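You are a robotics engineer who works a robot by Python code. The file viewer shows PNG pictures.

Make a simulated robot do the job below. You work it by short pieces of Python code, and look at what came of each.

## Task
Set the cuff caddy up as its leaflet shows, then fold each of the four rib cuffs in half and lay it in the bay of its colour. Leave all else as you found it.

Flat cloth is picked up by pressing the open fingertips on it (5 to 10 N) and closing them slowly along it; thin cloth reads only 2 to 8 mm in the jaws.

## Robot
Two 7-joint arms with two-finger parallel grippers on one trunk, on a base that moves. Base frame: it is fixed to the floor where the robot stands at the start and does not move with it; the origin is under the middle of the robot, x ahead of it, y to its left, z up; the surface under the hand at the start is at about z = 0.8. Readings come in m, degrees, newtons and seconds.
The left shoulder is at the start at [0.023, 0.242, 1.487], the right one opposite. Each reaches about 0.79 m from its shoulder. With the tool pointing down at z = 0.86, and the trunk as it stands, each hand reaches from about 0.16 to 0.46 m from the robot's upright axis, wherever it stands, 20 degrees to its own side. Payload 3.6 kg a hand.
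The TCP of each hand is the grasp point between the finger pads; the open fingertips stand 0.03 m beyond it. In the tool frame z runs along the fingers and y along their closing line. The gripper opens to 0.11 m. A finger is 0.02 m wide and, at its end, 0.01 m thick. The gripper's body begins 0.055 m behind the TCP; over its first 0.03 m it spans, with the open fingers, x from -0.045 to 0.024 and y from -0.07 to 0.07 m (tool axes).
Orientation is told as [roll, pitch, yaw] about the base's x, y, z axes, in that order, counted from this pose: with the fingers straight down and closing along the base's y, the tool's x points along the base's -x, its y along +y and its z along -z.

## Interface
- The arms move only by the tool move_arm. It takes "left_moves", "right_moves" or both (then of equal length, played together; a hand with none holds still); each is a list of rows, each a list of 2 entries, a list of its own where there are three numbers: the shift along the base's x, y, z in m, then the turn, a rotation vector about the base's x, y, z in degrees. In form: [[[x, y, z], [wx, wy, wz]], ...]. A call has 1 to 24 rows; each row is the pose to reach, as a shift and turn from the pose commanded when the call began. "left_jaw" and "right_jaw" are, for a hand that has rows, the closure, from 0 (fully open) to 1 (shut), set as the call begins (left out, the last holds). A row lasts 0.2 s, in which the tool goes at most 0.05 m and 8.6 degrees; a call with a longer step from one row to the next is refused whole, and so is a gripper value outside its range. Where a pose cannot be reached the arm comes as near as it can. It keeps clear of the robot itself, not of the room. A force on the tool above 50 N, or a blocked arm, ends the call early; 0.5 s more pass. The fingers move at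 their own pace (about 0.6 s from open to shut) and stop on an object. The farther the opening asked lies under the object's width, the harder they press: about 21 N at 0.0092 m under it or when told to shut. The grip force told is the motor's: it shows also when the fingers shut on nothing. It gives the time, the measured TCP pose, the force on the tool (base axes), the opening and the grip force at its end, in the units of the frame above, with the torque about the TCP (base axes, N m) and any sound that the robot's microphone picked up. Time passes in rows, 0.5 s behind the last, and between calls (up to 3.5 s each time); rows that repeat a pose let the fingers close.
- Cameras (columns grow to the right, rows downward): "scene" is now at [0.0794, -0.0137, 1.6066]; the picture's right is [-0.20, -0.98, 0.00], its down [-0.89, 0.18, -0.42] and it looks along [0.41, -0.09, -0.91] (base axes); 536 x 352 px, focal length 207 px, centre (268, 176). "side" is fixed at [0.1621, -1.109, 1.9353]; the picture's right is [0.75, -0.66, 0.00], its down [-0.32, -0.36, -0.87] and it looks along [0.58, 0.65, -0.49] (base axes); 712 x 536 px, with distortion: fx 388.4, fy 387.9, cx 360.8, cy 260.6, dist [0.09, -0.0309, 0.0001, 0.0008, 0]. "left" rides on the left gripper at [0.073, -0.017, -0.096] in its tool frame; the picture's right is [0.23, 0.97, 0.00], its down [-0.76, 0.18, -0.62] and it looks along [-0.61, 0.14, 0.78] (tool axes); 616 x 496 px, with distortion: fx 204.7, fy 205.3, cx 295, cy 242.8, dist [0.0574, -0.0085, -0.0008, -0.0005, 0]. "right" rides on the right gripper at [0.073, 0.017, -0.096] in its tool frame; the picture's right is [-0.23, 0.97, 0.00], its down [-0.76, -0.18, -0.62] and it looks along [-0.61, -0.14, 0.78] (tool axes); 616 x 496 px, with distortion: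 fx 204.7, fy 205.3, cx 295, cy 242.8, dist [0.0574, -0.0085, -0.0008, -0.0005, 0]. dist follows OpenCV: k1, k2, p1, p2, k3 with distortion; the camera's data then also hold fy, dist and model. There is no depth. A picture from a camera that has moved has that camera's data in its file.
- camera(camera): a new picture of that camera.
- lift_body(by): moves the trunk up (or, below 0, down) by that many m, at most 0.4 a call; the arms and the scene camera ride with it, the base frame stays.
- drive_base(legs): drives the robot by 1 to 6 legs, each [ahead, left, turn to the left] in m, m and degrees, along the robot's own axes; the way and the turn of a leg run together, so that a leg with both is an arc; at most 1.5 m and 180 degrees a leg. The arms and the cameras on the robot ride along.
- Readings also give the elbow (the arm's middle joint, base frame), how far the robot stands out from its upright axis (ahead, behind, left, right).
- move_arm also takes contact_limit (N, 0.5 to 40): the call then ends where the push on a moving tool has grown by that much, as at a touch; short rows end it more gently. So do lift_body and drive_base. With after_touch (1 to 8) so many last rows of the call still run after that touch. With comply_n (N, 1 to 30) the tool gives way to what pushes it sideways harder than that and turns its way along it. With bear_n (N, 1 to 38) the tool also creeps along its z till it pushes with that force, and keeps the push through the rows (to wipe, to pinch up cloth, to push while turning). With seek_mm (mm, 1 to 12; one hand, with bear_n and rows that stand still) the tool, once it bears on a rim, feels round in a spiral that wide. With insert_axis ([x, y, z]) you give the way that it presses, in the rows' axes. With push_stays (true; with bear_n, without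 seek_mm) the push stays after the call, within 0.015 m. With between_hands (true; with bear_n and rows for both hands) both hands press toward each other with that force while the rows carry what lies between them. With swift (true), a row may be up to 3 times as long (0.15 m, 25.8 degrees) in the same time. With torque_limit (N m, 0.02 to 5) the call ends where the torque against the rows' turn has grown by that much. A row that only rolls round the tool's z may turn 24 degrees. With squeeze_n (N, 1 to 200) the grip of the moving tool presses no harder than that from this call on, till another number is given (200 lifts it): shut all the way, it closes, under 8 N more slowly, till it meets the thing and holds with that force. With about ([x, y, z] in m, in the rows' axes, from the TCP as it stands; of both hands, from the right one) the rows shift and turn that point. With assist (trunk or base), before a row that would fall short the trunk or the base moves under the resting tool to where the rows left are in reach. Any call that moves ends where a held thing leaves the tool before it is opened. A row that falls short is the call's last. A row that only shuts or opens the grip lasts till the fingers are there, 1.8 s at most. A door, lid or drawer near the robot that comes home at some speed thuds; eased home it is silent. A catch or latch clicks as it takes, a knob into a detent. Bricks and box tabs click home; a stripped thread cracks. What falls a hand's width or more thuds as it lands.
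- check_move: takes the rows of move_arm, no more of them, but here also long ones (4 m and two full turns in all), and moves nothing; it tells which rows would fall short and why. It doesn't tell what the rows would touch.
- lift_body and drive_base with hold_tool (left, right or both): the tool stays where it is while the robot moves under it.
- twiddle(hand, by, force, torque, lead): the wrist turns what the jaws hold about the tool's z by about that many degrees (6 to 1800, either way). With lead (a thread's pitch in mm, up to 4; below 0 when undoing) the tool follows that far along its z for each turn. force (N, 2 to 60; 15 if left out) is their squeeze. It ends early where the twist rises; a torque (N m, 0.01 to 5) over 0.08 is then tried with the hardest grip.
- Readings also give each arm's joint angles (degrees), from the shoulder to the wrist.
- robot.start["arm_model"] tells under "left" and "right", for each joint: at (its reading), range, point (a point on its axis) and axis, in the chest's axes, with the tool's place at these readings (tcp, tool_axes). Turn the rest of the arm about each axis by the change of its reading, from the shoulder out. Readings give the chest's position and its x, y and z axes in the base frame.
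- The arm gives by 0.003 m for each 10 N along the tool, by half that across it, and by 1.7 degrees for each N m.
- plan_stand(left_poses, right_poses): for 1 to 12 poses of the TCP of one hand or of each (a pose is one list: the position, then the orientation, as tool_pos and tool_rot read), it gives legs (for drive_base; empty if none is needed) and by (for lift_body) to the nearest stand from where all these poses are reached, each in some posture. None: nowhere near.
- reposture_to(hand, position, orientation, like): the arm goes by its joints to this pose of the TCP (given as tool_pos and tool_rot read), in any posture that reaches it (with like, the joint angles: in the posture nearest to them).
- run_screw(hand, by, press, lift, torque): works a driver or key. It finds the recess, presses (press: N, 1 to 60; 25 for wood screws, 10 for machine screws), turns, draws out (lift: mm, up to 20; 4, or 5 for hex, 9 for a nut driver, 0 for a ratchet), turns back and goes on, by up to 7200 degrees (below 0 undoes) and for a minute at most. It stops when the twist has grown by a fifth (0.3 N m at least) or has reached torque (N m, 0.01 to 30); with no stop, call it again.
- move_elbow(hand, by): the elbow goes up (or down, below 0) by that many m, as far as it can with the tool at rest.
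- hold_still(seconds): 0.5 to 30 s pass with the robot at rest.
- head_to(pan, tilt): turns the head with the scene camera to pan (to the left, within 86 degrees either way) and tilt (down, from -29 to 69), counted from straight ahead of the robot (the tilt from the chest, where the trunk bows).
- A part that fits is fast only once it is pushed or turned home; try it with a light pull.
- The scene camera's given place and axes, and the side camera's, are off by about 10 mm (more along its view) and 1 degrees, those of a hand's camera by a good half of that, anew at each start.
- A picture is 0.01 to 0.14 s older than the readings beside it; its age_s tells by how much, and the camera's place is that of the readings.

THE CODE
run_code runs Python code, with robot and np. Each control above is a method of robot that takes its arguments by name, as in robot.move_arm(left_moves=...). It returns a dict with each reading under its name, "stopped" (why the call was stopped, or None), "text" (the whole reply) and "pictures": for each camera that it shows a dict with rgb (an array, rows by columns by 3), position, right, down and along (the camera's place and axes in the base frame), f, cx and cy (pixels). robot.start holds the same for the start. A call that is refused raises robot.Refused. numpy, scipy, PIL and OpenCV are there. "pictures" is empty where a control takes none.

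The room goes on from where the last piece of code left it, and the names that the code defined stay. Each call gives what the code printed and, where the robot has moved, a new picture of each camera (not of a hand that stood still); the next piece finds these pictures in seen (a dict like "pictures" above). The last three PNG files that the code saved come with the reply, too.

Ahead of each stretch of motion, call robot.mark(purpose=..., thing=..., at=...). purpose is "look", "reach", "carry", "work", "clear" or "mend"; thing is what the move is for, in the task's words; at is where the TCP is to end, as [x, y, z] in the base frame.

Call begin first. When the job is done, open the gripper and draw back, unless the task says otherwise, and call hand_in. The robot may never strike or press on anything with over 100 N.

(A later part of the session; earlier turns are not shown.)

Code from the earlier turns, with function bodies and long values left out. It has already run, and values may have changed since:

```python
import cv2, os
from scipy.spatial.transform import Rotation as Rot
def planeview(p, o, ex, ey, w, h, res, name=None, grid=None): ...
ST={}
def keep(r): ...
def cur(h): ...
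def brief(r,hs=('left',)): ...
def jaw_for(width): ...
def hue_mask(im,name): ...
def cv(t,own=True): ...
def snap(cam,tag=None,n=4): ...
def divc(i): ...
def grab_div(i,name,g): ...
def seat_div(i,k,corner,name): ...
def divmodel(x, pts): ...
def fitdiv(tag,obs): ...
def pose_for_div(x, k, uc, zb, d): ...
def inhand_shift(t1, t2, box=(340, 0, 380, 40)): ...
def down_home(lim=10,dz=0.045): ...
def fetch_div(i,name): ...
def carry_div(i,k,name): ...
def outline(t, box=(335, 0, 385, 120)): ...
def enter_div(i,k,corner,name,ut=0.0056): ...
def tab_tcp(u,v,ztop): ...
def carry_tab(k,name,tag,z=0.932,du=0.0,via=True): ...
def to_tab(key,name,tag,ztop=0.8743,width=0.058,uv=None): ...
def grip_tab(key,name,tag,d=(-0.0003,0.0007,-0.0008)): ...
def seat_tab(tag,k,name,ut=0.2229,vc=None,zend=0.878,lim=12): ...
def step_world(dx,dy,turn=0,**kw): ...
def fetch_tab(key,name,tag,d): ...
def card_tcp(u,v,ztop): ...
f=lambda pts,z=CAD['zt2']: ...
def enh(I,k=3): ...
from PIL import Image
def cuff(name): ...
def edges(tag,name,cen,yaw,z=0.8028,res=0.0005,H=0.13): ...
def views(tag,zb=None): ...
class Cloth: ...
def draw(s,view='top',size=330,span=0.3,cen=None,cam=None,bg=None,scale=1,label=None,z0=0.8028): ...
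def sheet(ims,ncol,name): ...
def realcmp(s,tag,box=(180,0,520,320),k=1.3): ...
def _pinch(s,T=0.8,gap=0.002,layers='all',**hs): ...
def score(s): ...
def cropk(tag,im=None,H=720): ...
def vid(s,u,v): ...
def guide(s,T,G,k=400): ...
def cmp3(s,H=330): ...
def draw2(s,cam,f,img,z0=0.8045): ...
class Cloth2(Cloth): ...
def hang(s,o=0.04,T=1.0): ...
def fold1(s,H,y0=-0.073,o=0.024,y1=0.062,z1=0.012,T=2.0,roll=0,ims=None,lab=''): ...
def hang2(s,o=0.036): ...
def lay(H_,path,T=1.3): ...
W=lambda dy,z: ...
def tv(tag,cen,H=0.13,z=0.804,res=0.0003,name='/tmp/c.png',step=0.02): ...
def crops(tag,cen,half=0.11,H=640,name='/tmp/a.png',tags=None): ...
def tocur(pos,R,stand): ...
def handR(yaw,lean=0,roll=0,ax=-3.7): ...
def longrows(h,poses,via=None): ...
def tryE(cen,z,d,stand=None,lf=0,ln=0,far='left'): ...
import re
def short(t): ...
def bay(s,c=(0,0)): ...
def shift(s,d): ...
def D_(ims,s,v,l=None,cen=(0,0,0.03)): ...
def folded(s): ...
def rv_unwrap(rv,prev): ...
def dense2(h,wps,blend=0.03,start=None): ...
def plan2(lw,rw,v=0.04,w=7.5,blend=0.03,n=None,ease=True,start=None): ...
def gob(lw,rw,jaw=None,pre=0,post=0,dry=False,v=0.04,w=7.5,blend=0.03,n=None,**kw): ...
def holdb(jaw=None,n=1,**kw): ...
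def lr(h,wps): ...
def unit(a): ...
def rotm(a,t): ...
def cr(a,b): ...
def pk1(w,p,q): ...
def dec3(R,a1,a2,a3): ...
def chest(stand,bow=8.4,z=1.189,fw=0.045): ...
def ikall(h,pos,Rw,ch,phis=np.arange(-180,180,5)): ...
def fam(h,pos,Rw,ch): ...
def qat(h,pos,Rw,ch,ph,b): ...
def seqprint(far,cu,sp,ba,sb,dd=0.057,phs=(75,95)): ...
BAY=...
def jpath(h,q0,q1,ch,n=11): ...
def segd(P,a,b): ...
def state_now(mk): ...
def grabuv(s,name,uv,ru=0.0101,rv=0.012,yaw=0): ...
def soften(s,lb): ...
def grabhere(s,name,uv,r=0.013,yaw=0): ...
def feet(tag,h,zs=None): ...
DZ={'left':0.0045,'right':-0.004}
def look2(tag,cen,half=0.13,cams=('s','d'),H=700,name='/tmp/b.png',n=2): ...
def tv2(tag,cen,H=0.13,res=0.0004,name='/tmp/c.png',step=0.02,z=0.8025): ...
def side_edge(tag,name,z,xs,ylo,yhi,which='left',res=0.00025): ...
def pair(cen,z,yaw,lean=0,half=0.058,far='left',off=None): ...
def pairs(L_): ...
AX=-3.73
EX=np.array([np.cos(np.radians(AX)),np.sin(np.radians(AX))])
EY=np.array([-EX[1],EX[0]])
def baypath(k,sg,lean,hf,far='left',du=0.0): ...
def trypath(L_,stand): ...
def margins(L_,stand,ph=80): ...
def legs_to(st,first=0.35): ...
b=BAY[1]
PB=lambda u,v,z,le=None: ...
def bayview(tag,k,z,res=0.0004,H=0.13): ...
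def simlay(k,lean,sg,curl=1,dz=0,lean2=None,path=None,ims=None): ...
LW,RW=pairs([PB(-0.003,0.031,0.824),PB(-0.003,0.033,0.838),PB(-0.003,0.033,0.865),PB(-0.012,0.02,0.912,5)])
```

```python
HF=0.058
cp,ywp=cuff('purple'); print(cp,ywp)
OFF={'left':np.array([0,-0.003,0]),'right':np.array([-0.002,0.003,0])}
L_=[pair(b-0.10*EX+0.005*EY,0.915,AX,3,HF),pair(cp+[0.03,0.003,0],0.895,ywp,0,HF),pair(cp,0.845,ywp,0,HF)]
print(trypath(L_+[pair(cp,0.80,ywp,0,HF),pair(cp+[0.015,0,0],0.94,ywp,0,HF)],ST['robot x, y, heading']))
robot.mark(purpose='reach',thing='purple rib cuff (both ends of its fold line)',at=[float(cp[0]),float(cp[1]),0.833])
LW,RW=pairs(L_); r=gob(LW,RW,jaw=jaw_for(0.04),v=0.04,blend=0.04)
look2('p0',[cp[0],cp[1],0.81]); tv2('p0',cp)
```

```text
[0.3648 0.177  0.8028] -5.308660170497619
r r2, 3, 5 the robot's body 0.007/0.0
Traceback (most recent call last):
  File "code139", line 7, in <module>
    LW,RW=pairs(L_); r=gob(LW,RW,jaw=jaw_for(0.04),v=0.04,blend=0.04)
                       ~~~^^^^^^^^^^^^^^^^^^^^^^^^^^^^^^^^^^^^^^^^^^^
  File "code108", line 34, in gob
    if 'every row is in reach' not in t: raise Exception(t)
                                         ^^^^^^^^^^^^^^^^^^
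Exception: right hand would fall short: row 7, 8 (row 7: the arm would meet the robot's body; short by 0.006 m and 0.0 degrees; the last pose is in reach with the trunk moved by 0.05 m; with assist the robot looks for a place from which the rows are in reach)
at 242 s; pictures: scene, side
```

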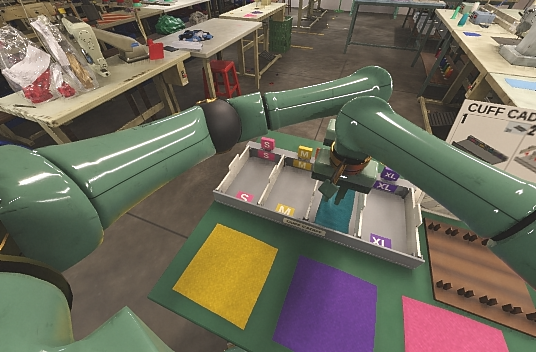

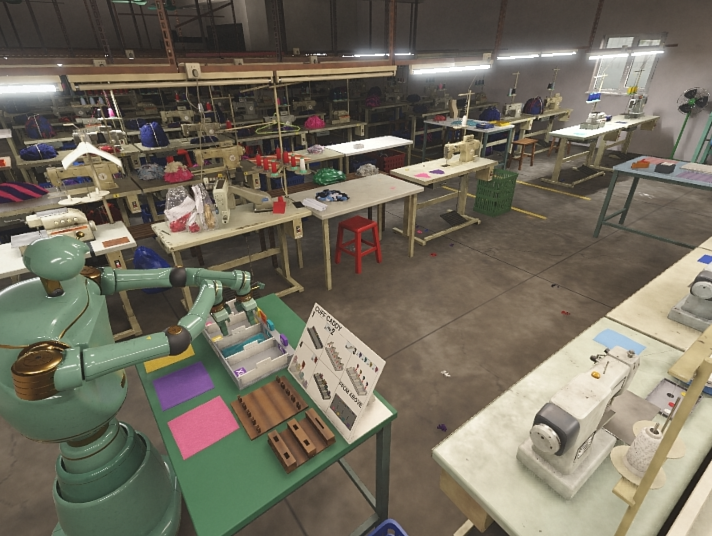

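```python
st=ST['robot x, y, heading']; ep=np.array([np.cos(np.radians(ywp)),np.sin(np.radians(ywp)),0])
for sh,hv in ((0.002,0.012),(0.004,0.016),(0.006,0.02)):
    L_=[pair(b-0.10*EX+0.005*EY,0.915,AX,3,HF),pair(cp+0.055*ep,0.893,ywp,0,HF),pair(cp+hv*ep,0.84,ywp,0,HF)]
    t=trypath(L_+[pair(cp+sh*ep,0.81,ywp,0,HF),pair(cp+sh*ep,0.80,ywp,0,HF),pair(cp+(hv+0.004)*ep,0.86,ywp,0,HF),pair(cp+0.045*ep,0.94,ywp,0,HF)],st); print(sh,hv,t)
    if t=='OK': break
assert t=='OK'
LW,RW=pairs(L_); r=gob(LW,RW,jaw=jaw_for(0.04),v=0.04,blend=0.04)
look2('p0',[cp[0],cp[1],0.81]); tv2('p0',cp)
```

```text
0.002 0.012 r r3, 4, 6, 7 the robot's body 0.016/0.0
0.004 0.016 r r6, 7 the robot's body 0.03/0.0
0.006 0.02 r r6, 7 the robot's body 0.008/0.0
Traceback (most recent call last):
  File "code140", line 6, in <module>
    assert t=='OK'
           ^^^^^^^
AssertionError
at 242 s; pictures: scene, side
```

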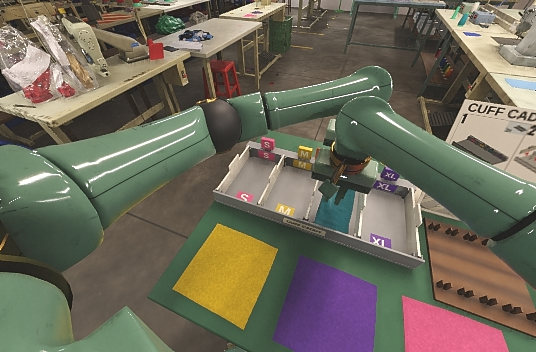

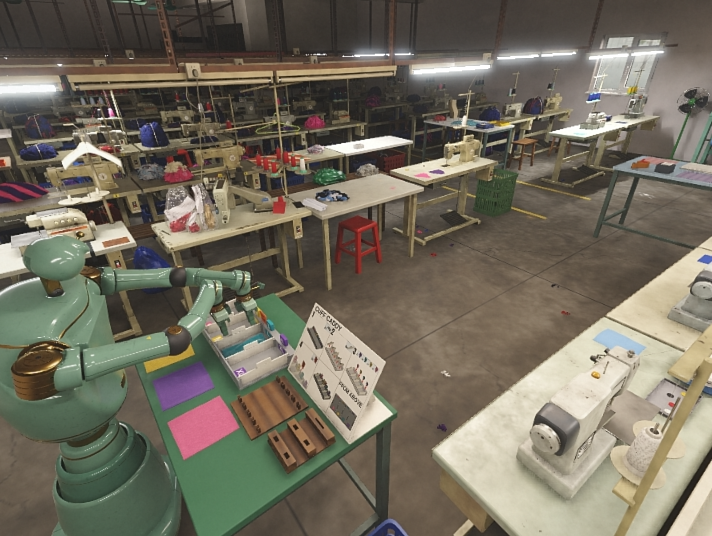

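```python
def freeat(c_,z,yaw,stand,far='left',lo=-0.03,hi=0.1):
    e=np.array([np.cos(np.radians(yaw)),np.sin(np.radians(yaw)),0]); near='right' if far=='left' else 'left'
    L_=[pair(c_+0.13*e,max(z,0.9),yaw,0,HF,far),pair(c_+0.1*e,z,yaw,0,HF,far),pair(c_+lo*e,z,yaw,0,HF,far)]
    t=robot.check_move(**{h+'_moves':lr(h,[tocur(p[h][0],p[h][1],stand) for p in L_]) for h in ('left','right')})['text']
    m=re.search(near+r' hand would fall short.*?short by ([\d.]+) m',t); return (round(lo+float(m[1]),3) if m else lo),short(t)
for z in (0.80,0.82,0.84,0.86,0.88,0.90,0.94): print(z,freeat(cp,z,ywp,st))
```

```text
0.8 (-0.007, "l r3 the other arm 0.009/0.0 | r r3 the robot's body 0.023/0.0")
0.82 (0.007, "l r3 the other arm 0.023/0.0 | r r3 the robot's body 0.037/0.0")
0.84 (0.017, "l r3 the other arm 0.023/0.0 | r r3 the robot's body 0.047/0.0")
0.86 (0.026, "l r3 the other arm 0.031/0.0 | r r3 the robot's body 0.056/0.0")
0.88 (0.031, "r r3 the robot's body 0.061/0.0")
0.9 (0.035, "l r3 the other arm 0.05/0.0 | r r3 the robot's body 0.065/0.0")
0.94 (0.038, "l r3 the other arm 0.051/0.0 | r r3 the robot's body 0.068/0.0")
at 242 s; pictures: scene, side
```

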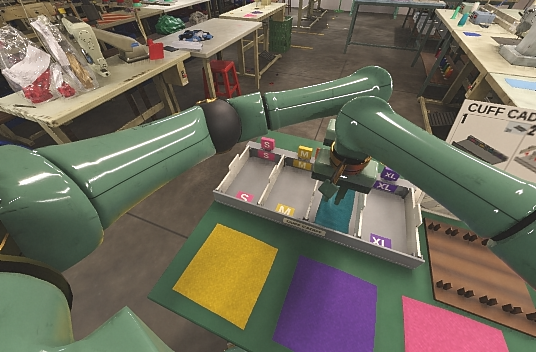

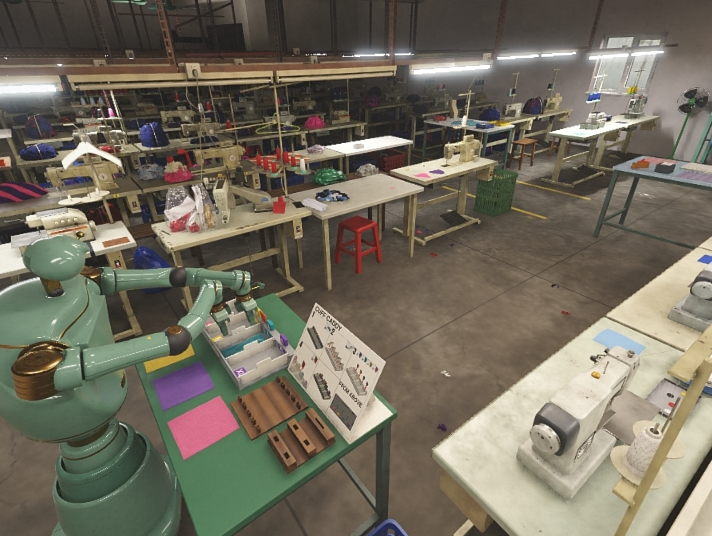

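```python
L_=[pair(b-0.09*EX+0.005*EY,0.915,AX,3,HF),pair(cp+0.075*ep,0.89,ywp,0,HF),pair(cp+0.02*ep,0.83,ywp,0,HF)]
t=trypath(L_+[pair(cp+0.004*ep,0.806,ywp,0,HF),pair(cp+0.004*ep,0.80,ywp,0,HF),pair(cp+0.027*ep,0.835,ywp,0,HF),pair(cp+0.042*ep,0.875,ywp,0,HF),pair(cp+0.05*ep,0.94,ywp,0,HF)],st); print(t); assert t=='OK'
LW,RW=pairs(L_); r=gob(LW,RW,jaw=jaw_for(0.04),v=0.04,blend=0.04)
look2('p0',[cp[0],cp[1],0.81]); tv2('p0',cp)
def centre_err(tag,name,cen,yaw,far='left',res=0.00025):
    """the cuff's side edges and ends as each hand's camera sees them, relative to (cen,yaw)"""
    a=np.radians(yaw); ex=np.array([np.cos(a),np.sin(a),0]); ey=np.array([-np.sin(a),np.cos(a),0]); H=0.115; out={}
    for h,tg in (('left',tag),('right',tag+'r')):
        sg=1 if h==far else -1; im=planeview(cv(tg,False),np.array([cen[0],cen[1],0.8018+DZ[h]])+H*ex+H*ey,-ey,-ex,2*H,2*H,res)
        m=cv2.morphologyEx(hue_mask(im,name).astype(np.uint8),cv2.MORPH_OPEN,np.ones((7,7),np.uint8))>0; ls=[];rs=[]
        for u in sg*np.linspace(0.04,0.08,9):
            row=np.nonzero(m[int((H-u)/res)])[0]
            if len(row): ls.append(H-row[0]*res); rs.append(H-(row[-1]+1)*res)
        en=[]
        for v in (-0.07,-0.06,0.06,0.07):
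            col=np.nonzero(m[:,int((H-v)/res)])[0]
            if len(col): en.append(H-(col[0] if sg>0 else col[-1]+1)*res)
        print(h,'left edge',np.round(ls,4),'right edge',np.round(rs,4),'end',np.round(en,4))
        out[h]=np.array([np.median(en)-sg*0.09,(np.median(ls)+np.median(rs))/2,np.median(ls)-np.median(rs)])
    print(out); return out
CE=centre_err('p0','purple',cp,ywp)
```

```text
OK
left pos [0.4407, 0.169, 0.8641] rot [0.1, 0.4, 174.9] F [-0.2, -0.3, 0.2] T [0.05, -0.02, 0.0] w 0.04 gf 0.0 q [69.8, 18.8, -82.7, 105.3, 101.5, -115.9, -42.8] elb [0.482, 0.456, 1.045]
right pos [0.3251, 0.1832, 0.8558] rot [-0.1, -0.4, -5.1] F [0.3, -0.1, 0.5] T [0.02, 0.03, 0.0] w 0.0397 gf 0.0 q [78.5, 10.8, -101.7, 118.9, 98.1, -104.9, 129.0] elb [0.301, -0.103, 1.0761]
t 244.5 stopped None chest [0.1026, 0.259, 1.1897] ["left joints allow a turn about the tool's z of: [130.0, -220.0]", "right joints allow a turn about the tool's z of: [40.0, -310.0]"]
p0s (230, 238, 416, 424) 3.767
p0d (136, 340, 226, 430) 7.805
left left edge [0.0832 0.0832 0.083  0.0832 0.0832 0.0832 0.0835 0.0835 0.0838] right edge [-0.093  -0.093  -0.093  -0.0928 -0.0928 -0.0925 -0.0925 -0.0923 -0.0923] end [0.0895 0.09   0.0898 0.0895]
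right left edge [0.0932 0.0932 0.0932 0.093  0.093  0.093  0.093  0.0928 0.0928] right edge [-0.088  -0.088  -0.0878 -0.0878 -0.0878 -0.0875 -0.0875 -0.0875 -0.0875] end [-0.0935 -0.0932 -0.0945 -0.0945]
{'left': array([-0.0004, -0.0048,  0.176 ]), 'right': array([-0.004 ,  0.0026,  0.1808])}
at 244 s; pictures: scene, right, left, side, b.png, c.png
```

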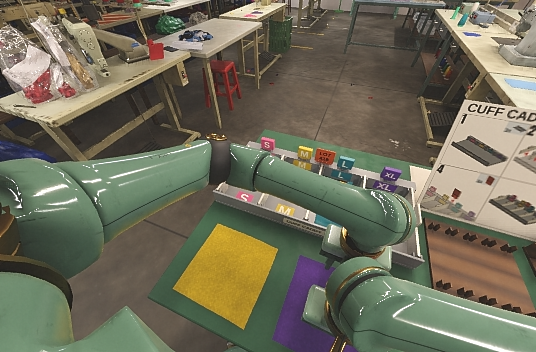

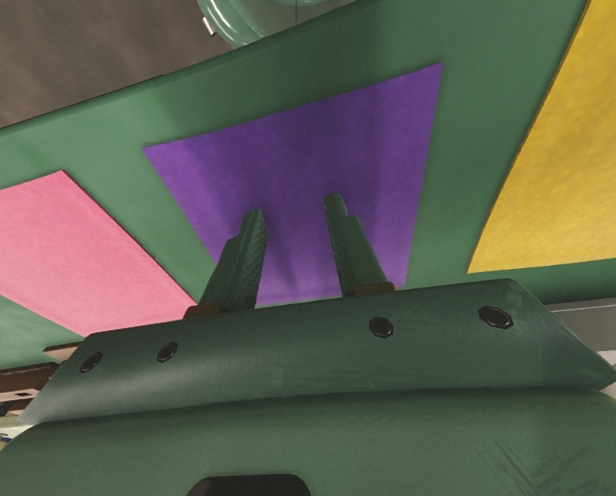

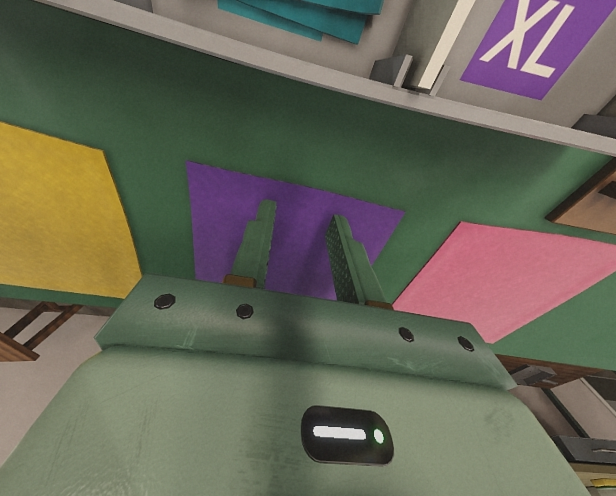

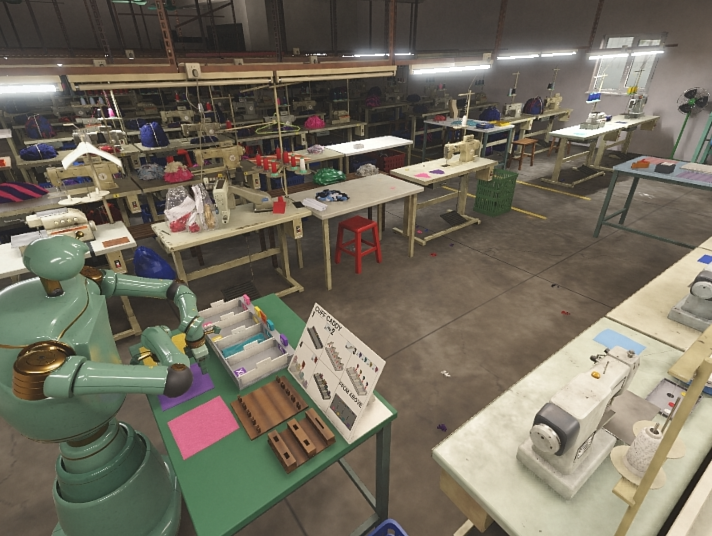

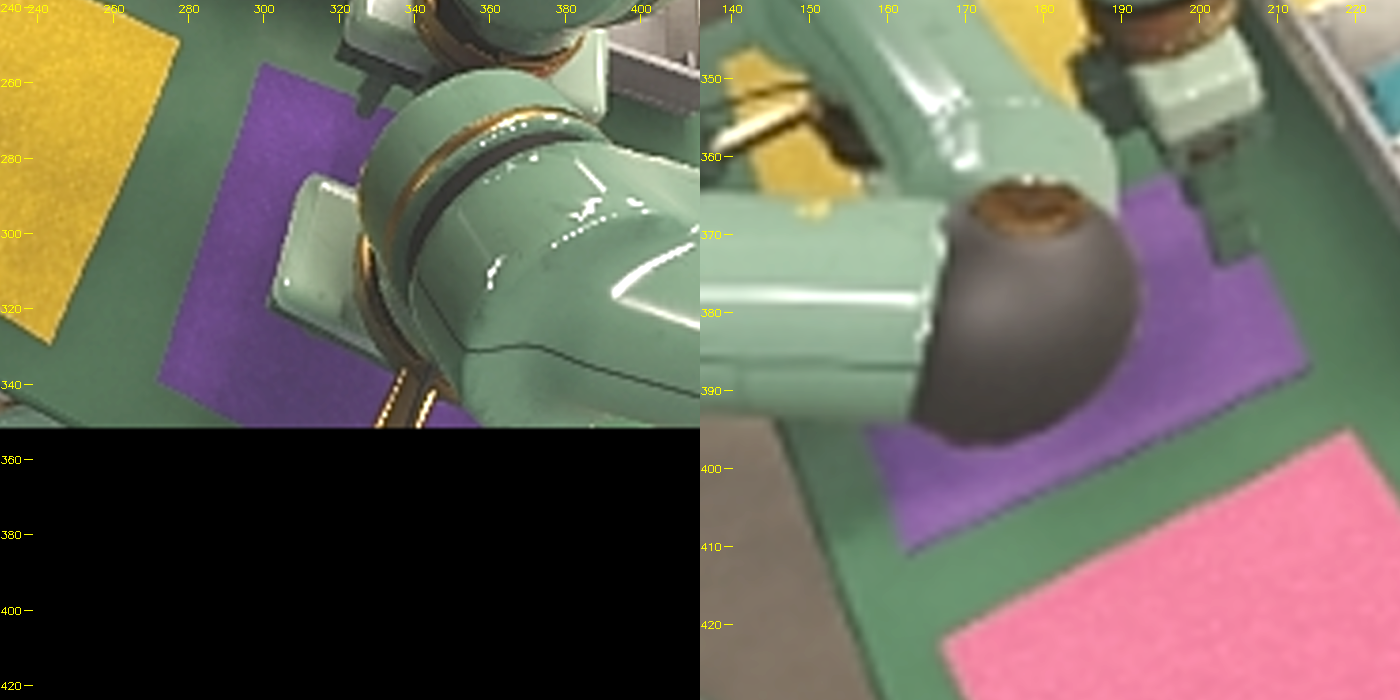

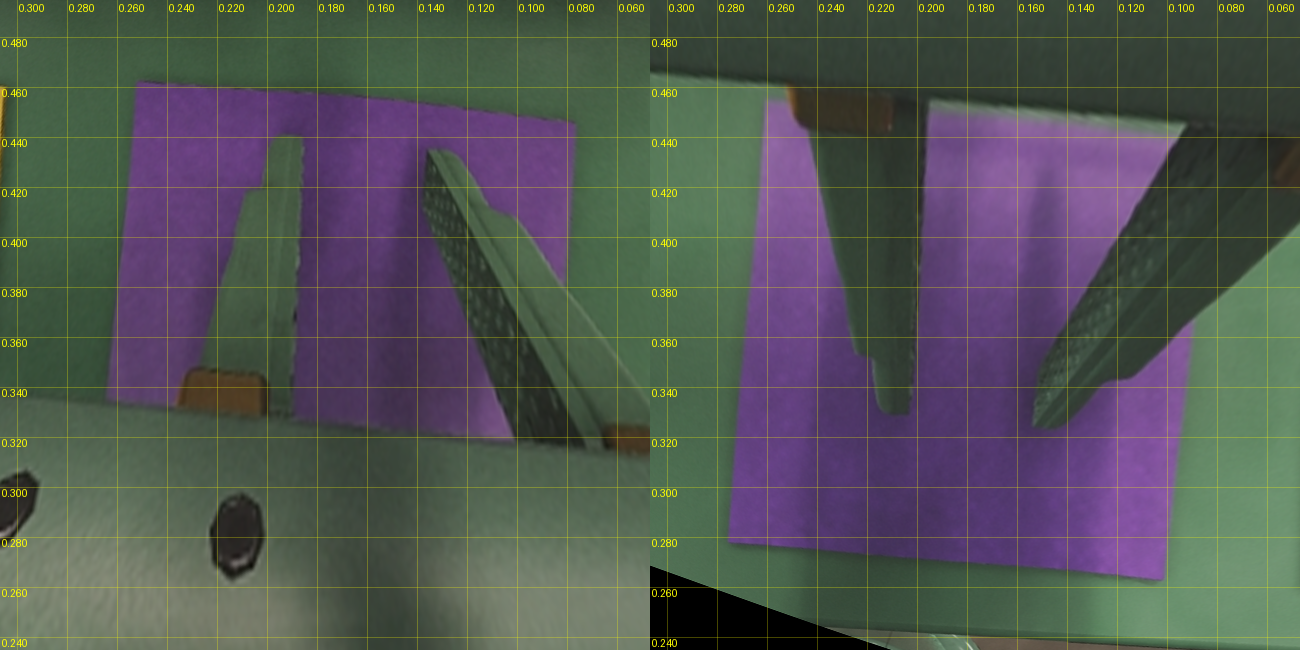

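```python
def press_pinch(L_,tag,cen):
    LW,RW=pairs(L_); r=gob(LW,RW,v=0.016,blend=0.006)
    for i in range(3):
        r=holdb(n=4 if i==0 else 2,bear_n=7)
        if min(r['left_force'][2],r['right_force'][2])>4.5: break
    else: raise Exception('no touch')
    snap('left',tag+'a',n=1); snap('right',tag+'ar',n=1)
    r=holdb(jaw=1.0,n=3,bear_n=7,squeeze_n=14)
    look2(tag,[cen[0],cen[1],0.81]); tv2(tag,cen)
DZ={'left':0.003,'right':-0.0035}; OFF={'left':np.array([0,-0.005,0]),'right':np.array([-0.002,0.0026,0])}
robot.mark(purpose='work',thing='purple rib cuff (pinch up its fold line and fold it in half)',at=[float(cp[0]),float(cp[1]),0.833])
press_pinch([pair(cp+0.006*ep,0.811,ywp,0,HF),pair(cp+0.004*ep,0.8045,ywp,0,HF)],'p1',cp)
CE=centre_err('p1','purple',cp,ywp)
```

```text
left pos [0.425, 0.1692, 0.8383] rot [-0.3, 0.1, 174.5] F [0.1, -0.1, 0.1] T [0.01, 0.01, 0.0] w 0.04 gf 0.1 q [66.6, 17.8, -84.5, 104.7, 97.3, -114.2, -43.2] elb [0.4732, 0.453, 1.0281]
right pos [0.3094, 0.1852, 0.8308] rot [0.2, 0.4, -5.2] F [0.1, -0.2, 0.6] T [0.03, 0.01, -0.01] w 0.0397 gf 0.1 q [74.9, 11.1, -104.1, 118.8, 93.5, -103.3, 129.1] elb [0.292, -0.102, 1.0571]
t 245.5 stopped None chest [0.1025, 0.259, 1.1897] ["left joints allow a turn about the tool's z of: [130.0, -220.0]", "right joints allow a turn about the tool's z of: [40.0, -300.0]"]
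left pos [0.4252, 0.169, 0.8356] rot [0.0, 0.3, 174.6] F [2.1, -0.1, 5.7] T [-0.12, -0.04, 0.04] w 0.0397 gf 0.0 q [66.1, 18.0, -84.3, 104.6, 96.3, -113.7, -43.7] elb [0.471, 0.4548, 1.026]
right pos [0.3097, 0.1852, 0.8298] rot [0.2, 0.3, -5.2] F [-0.5, -0.7, 8.0] T [-0.03, 0.08, -0.01] w 0.0397 gf 0.0 q [74.8, 11.1, -104.2, 118.5, 93.3, -103.2, 128.8] elb [0.292, -0.102, 1.056]
t 246.5 stopped None chest [0.1018, 0.2593, 1.1897] ['left_mean force: [0.97, 0.43, 4.67]', 'right_mean force: [-0.11, -0.77, 5.53]', "left joints allow a turn about the tool's z of: [130.0, -220.0]", "right joints allow a turn about the tool's z of: [40.0, -300.0]"]
left pos [0.425, 0.1684, 0.8357] rot [0.2, 0.2, 174.7] F [0.5, -0.7, 5.9] T [-0.04, -0.01, -0.01] w 0.0028 gf 12.9 q [66.1, 18.0, -84.3, 104.6, 96.3, -113.4, -43.7] elb [0.471, 0.4548, 1.026]
right pos [0.3095, 0.1851, 0.8298] rot [0.1, 0.0, -5.5] F [-0.4, -0.5, 7.0] T [-0.04, 0.08, 0.02] w 0.0028 gf 12.6 q [74.9, 11.0, -104.4, 118.7, 93.0, -103.3, 129.5] elb [0.292, -0.102, 1.056]
t 248.9 stopped None chest [0.1018, 0.2591, 1.1896] ['left_mean force: [0.46, -0.64, 7.1]', 'right_mean force: [-0.28, -0.72, 7.03]', "left joints allow a turn about the tool's z of: [130.0, -220.0]", "right joints allow a turn about the tool's z of: [40.0, -300.0]"]
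p1s (231, 238, 416, 423) 3.773
p1d (136, 340, 226, 430) 7.805
left left edge [0.0688 0.0688 0.0685 0.0685 0.0685 0.0688 0.0688 0.0688 0.0688] right edge [-0.0772 -0.0772 -0.077  -0.077  -0.077  -0.0768 -0.0765 -0.0762 -0.0762] end [0.0885 0.0888 0.0892]
right left edge [0.0785 0.0785 0.0785 0.0785 0.0785 0.0783 0.0783 0.0783 0.0783] right edge [-0.0707 -0.0705 -0.0702 -0.0702 -0.0702 -0.07   -0.0702 -0.07   -0.0702] end [-0.0928 -0.0932 -0.094  -0.0942]
{'left': array([-0.0012, -0.0041,  0.1457]), 'right': array([-0.0036,  0.0041,  0.1487])}
at 249 s; pictures: scene, right, left, side, b.png, c.png
```

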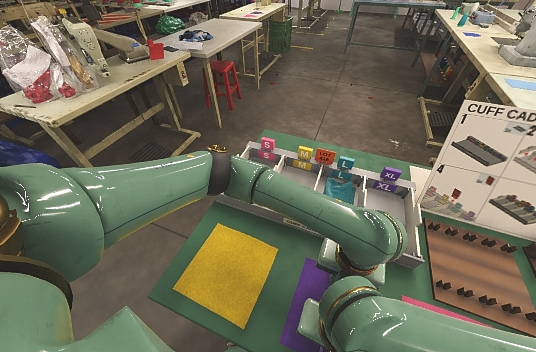

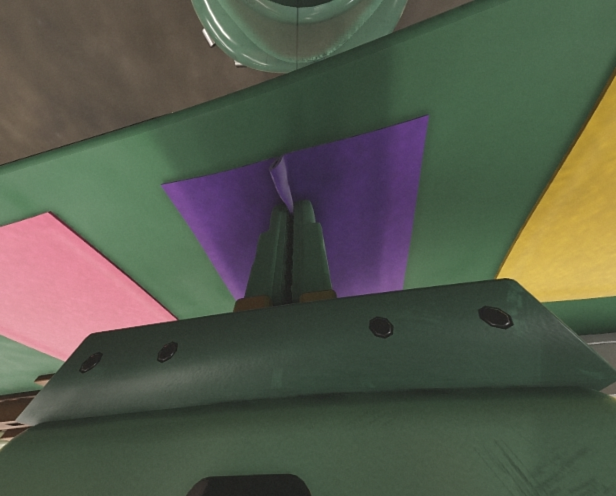

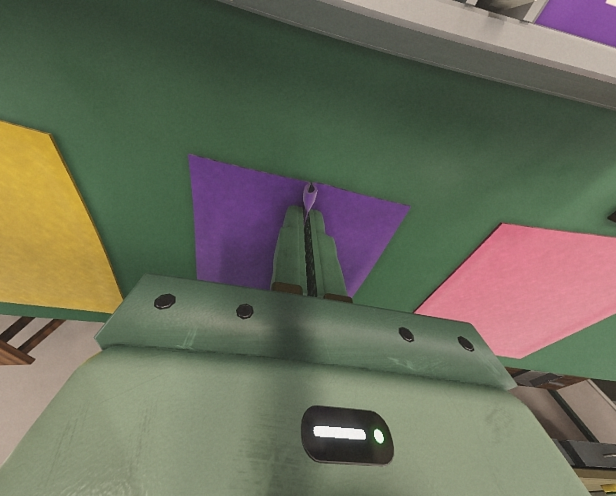

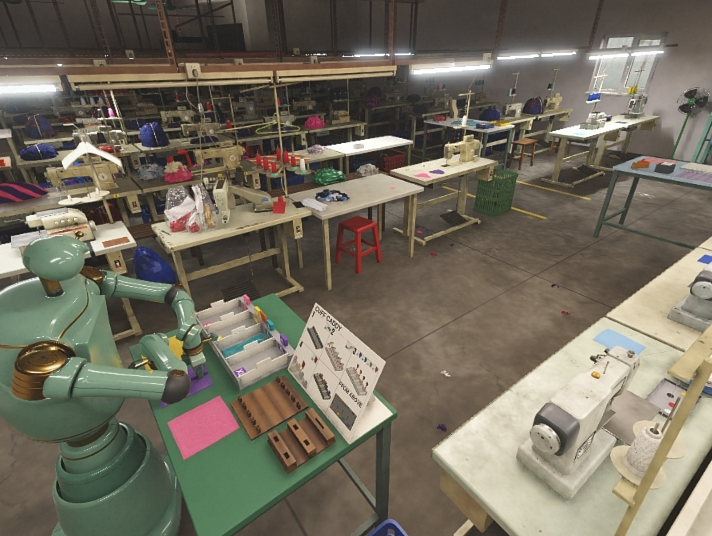

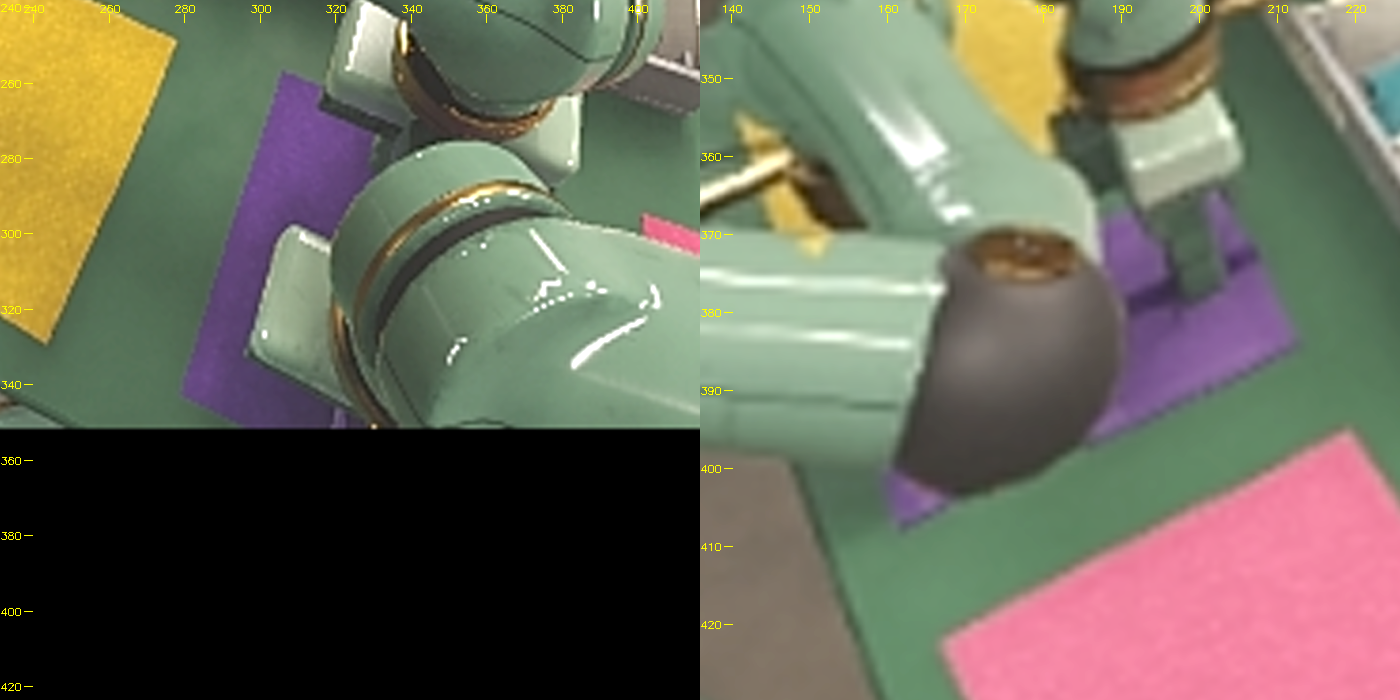

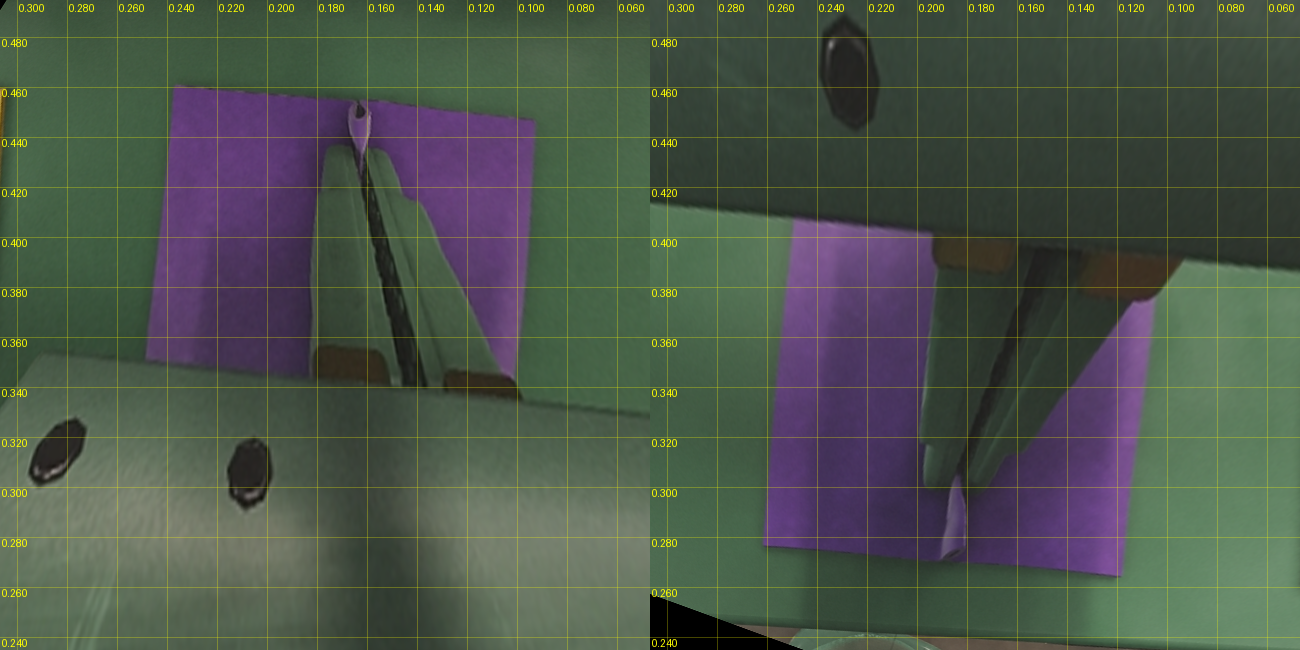

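```python
def lift_pair(steps,v=0.022):
    pl,_=cur('left'); pr,_=cur('right')
    return gob([(pl+s_,None) for s_ in steps],[(pr+s_,None) for s_ in steps],v=v,blend=0.02)
def half_now():
    pl,_=cur('left'); pr,_=cur('right'); return np.linalg.norm(((pl-OFF['left'])-(pr-OFF['right']))[:2])/2
hf=half_now(); print(hf)
zz=np.array([0,0,1.])
SB0=[0.057,0.148,-20.1]; L_=baypath(0,1,2,hf)[1:]; print(margins(L_,SB0))
r=lift_pair([0.003*ep+0.01*zz,0.024*ep+0.036*zz,0.039*ep+0.075*zz,0.047*ep+0.143*zz])
robot.mark(purpose='carry',thing='purple rib cuff (to the purple XL bay)',at=[float(BAY[0][0]),float(BAY[0][1])+0.02,0.853])
lg=legs_to(SB0); print(np.round(lg,4))
r=keep(robot.drive_base(legs=lg)); brief(r,('left','right')); print(r['robot x, y, heading'])
look2('p2',[0.42,0.05,0.9],half=0.14)
st=ST['robot x, y, heading']; L_=baypath(0,1,2,hf)[1:]; print(margins(L_,st),trypath(L_,st))
```

```text
0.05784958506352471
l dmax 0.585 dmin 0.542 q2min 3; r dmax 0.576 dmin 0.514 q2min -17
left pos [0.4723, 0.165, 0.9745] rot [-0.1, 0.0, 174.5] F [-0.5, -0.5, 0.4] T [0.07, 0.0, -0.01] w 0.0028 gf 12.7 q [86.9, 19.6, -80.9, 104.5, 122.1, -120.9, -40.5] elb [0.5101, 0.4499, 1.1312]
right pos [0.3562, 0.1811, 0.9704] rot [0.0, 0.0, -5.6] F [0.6, -0.1, 0.1] T [0.01, 0.02, -0.01] w 0.0028 gf 12.4 q [95.8, 10.1, -93.0, 119.1, 120.2, -107.0, 128.7] elb [0.321, -0.1061, 1.172]
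t 251.5 stopped None chest [0.1025, 0.2591, 1.1897] ["left joints allow a turn about the tool's z of: [150.0, -270.0]", "right joints allow a turn about the tool's z of: [110.0, -330.0]"]
[[ 0.0468 -0.1173  0.    ]]
left pos [0.4767, 0.0383, 0.9744] rot [-0.1, 0.1, 174.5] F [-0.4, -0.5, 0.0] T [0.06, 0.01, 0.0] w 0.0028 gf 12.8 q [86.9, 19.5, -80.9, 104.5, 122.1, -120.9, -40.5] elb [0.515, 0.3239, 1.1311]
right pos [0.361, 0.0538, 0.9701] rot [0.3, 0.1, -5.4] F [0.8, -0.7, 0.0] T [0.07, 0.05, 0.0] w 0.0028 gf 12.4 q [95.6, 10.4, -92.8, 119.2, 120.1, -106.9, 128.1] elb [0.325, -0.233, 1.171]
t 253.2 stopped None chest [0.1072, 0.1328, 1.1895] []
[0.0501, 0.1537, -20.0]
p2s (243, 198, 441, 396) 3.532
p2d (154, 328, 255, 430) 6.88
l dmax 0.594 dmin 0.551 q2min -1; r dmax 0.580 dmin 0.518 q2min -17 OK
at 255 s; pictures: scene, right, left, side, b.png
```

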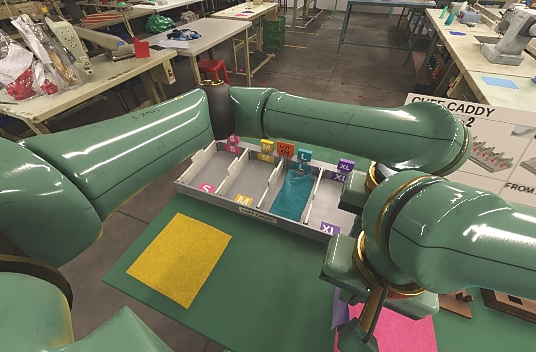

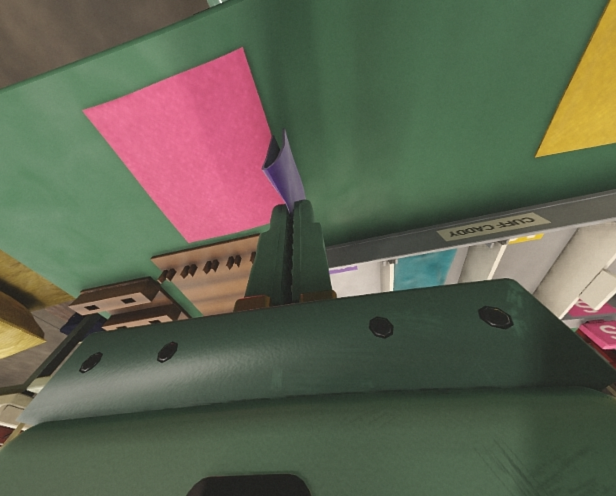

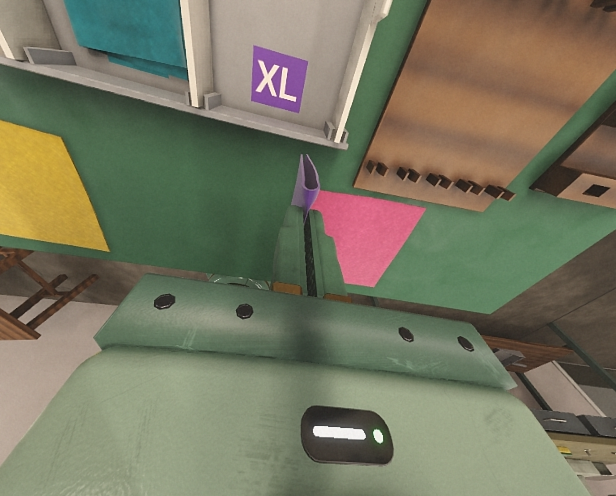

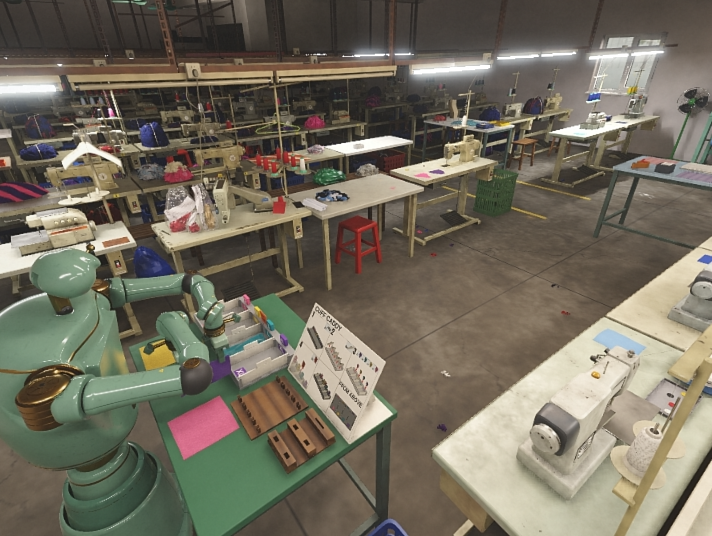

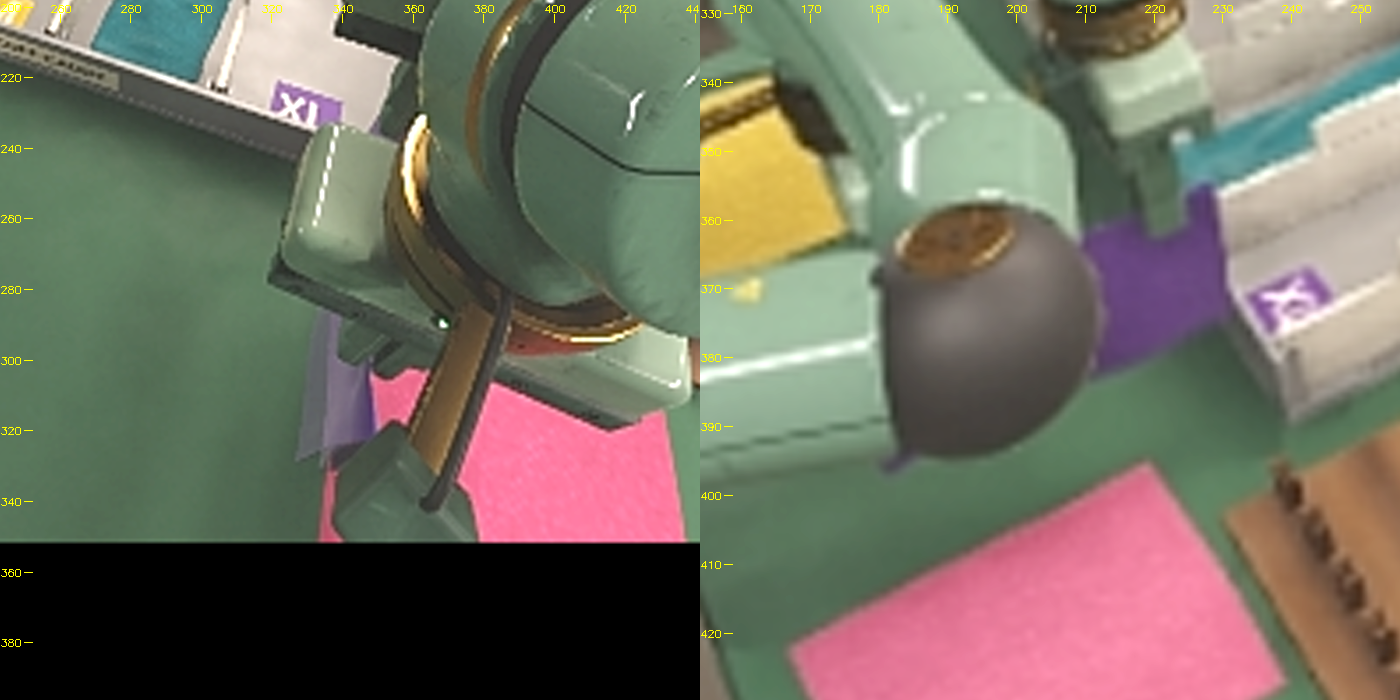

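```python
def stand_now():
    hd=ST['robot x, y, heading'][2]; ax=np.array(ST['chest axes'][0]); hd=np.degrees(np.arctan2(ax[1],ax[0])); c_=np.array(ST['chest position'])
    return [c_[0]-0.051*np.cos(np.radians(hd)),c_[1]-0.051*np.sin(np.radians(hd)),hd]
chest.__defaults__=(8.4,1.189,0.051)
def tocur(pos,R,stand):
    b=np.array(stand_now()); Q=Rot.from_euler('z',b[2]-stand[2],degrees=True)
    return Q.apply(np.array(pos)-[stand[0],stand[1],0])+[b[0],b[1],0],Q*R
def legs_to(st):
    b=np.array(stand_now()); d=np.array(st[:2])-b[:2]; tn=st[2]-b[2]
    k=np.radians(tn/2)/np.sin(np.radians(tn/2)) if abs(tn)>0.1 else 1.
    return [[float(a) for a in Rot.from_euler('z',-(b[2]+tn/2),degrees=True).apply([d[0],d[1],0])[:2]*k]+[float(tn)]]
print(stand_now())
K=0; LE=1.5; DU=0.004; FAR='left'
DZ={'left':0.004,'right':-0.004}; OFF={'left':np.array([0,-0.004,0]),'right':np.array([-0.002,0.003,0])}; hf=half_now(); print(hf)
PB=lambda u,v,z,le=None:pair(BAY[K]+(u+DU)*EX+v*EY,z,AX,LE if le is None else le,hf,FAR)
LW,RW=pairs([PB(-0.06,-0.02,0.945),PB(-0.003,-0.026,0.935),PB(0,-0.036,0.91),PB(0,-0.046,0.897)])
r=gob(LW,RW,v=0.026,blend=0.03)
robot.camera(camera='side'); look2('p3',np.r_[BAY[K],0.85],half=0.14)
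Image.fromarray(np.hstack([bayview('p3',K,0.859),bayview('p3',K,0.82)])).save('/tmp/c.png')
```

```text
[np.float64(0.059311756614515466), np.float64(0.15034183985369257), np.float64(-20.11817948117457)]
0.05812873652173367
left pos [0.6793, 0.0136, 0.9307] rot [-0.2, 1.6, 176.4] F [-0.7, -0.4, 0.2] T [0.05, -0.01, -0.02] w 0.0028 gf 12.6 q [84.1, 3.1, -69.3, 42.7, 100.9, -111.9, -90.6] elb [0.4919, 0.24, 1.12]
right pos [0.5631, 0.0262, 0.9232] rot [0.1, -1.6, -3.9] F [0.7, -0.4, 0.4] T [0.05, 0.01, 0.0] w 0.0028 gf 12.2 q [86.2, -2.1, -85.8, 65.8, 109.9, -106.9, 85.3] elb [0.3421, -0.1659, 1.1238]
t 259.3 stopped None chest [0.1073, 0.1337, 1.1895] ["left joints allow a turn about the tool's z of: [80.0, -270.0]", "right joints allow a turn about the tool's z of: [90.0, -260.0]"]
p3s (282, 158, 386, 261) 6.794
p3d (211, 315, 301, 404) 7.824
at 261 s; pictures: scene, right, left, side, b.png, c.png
```

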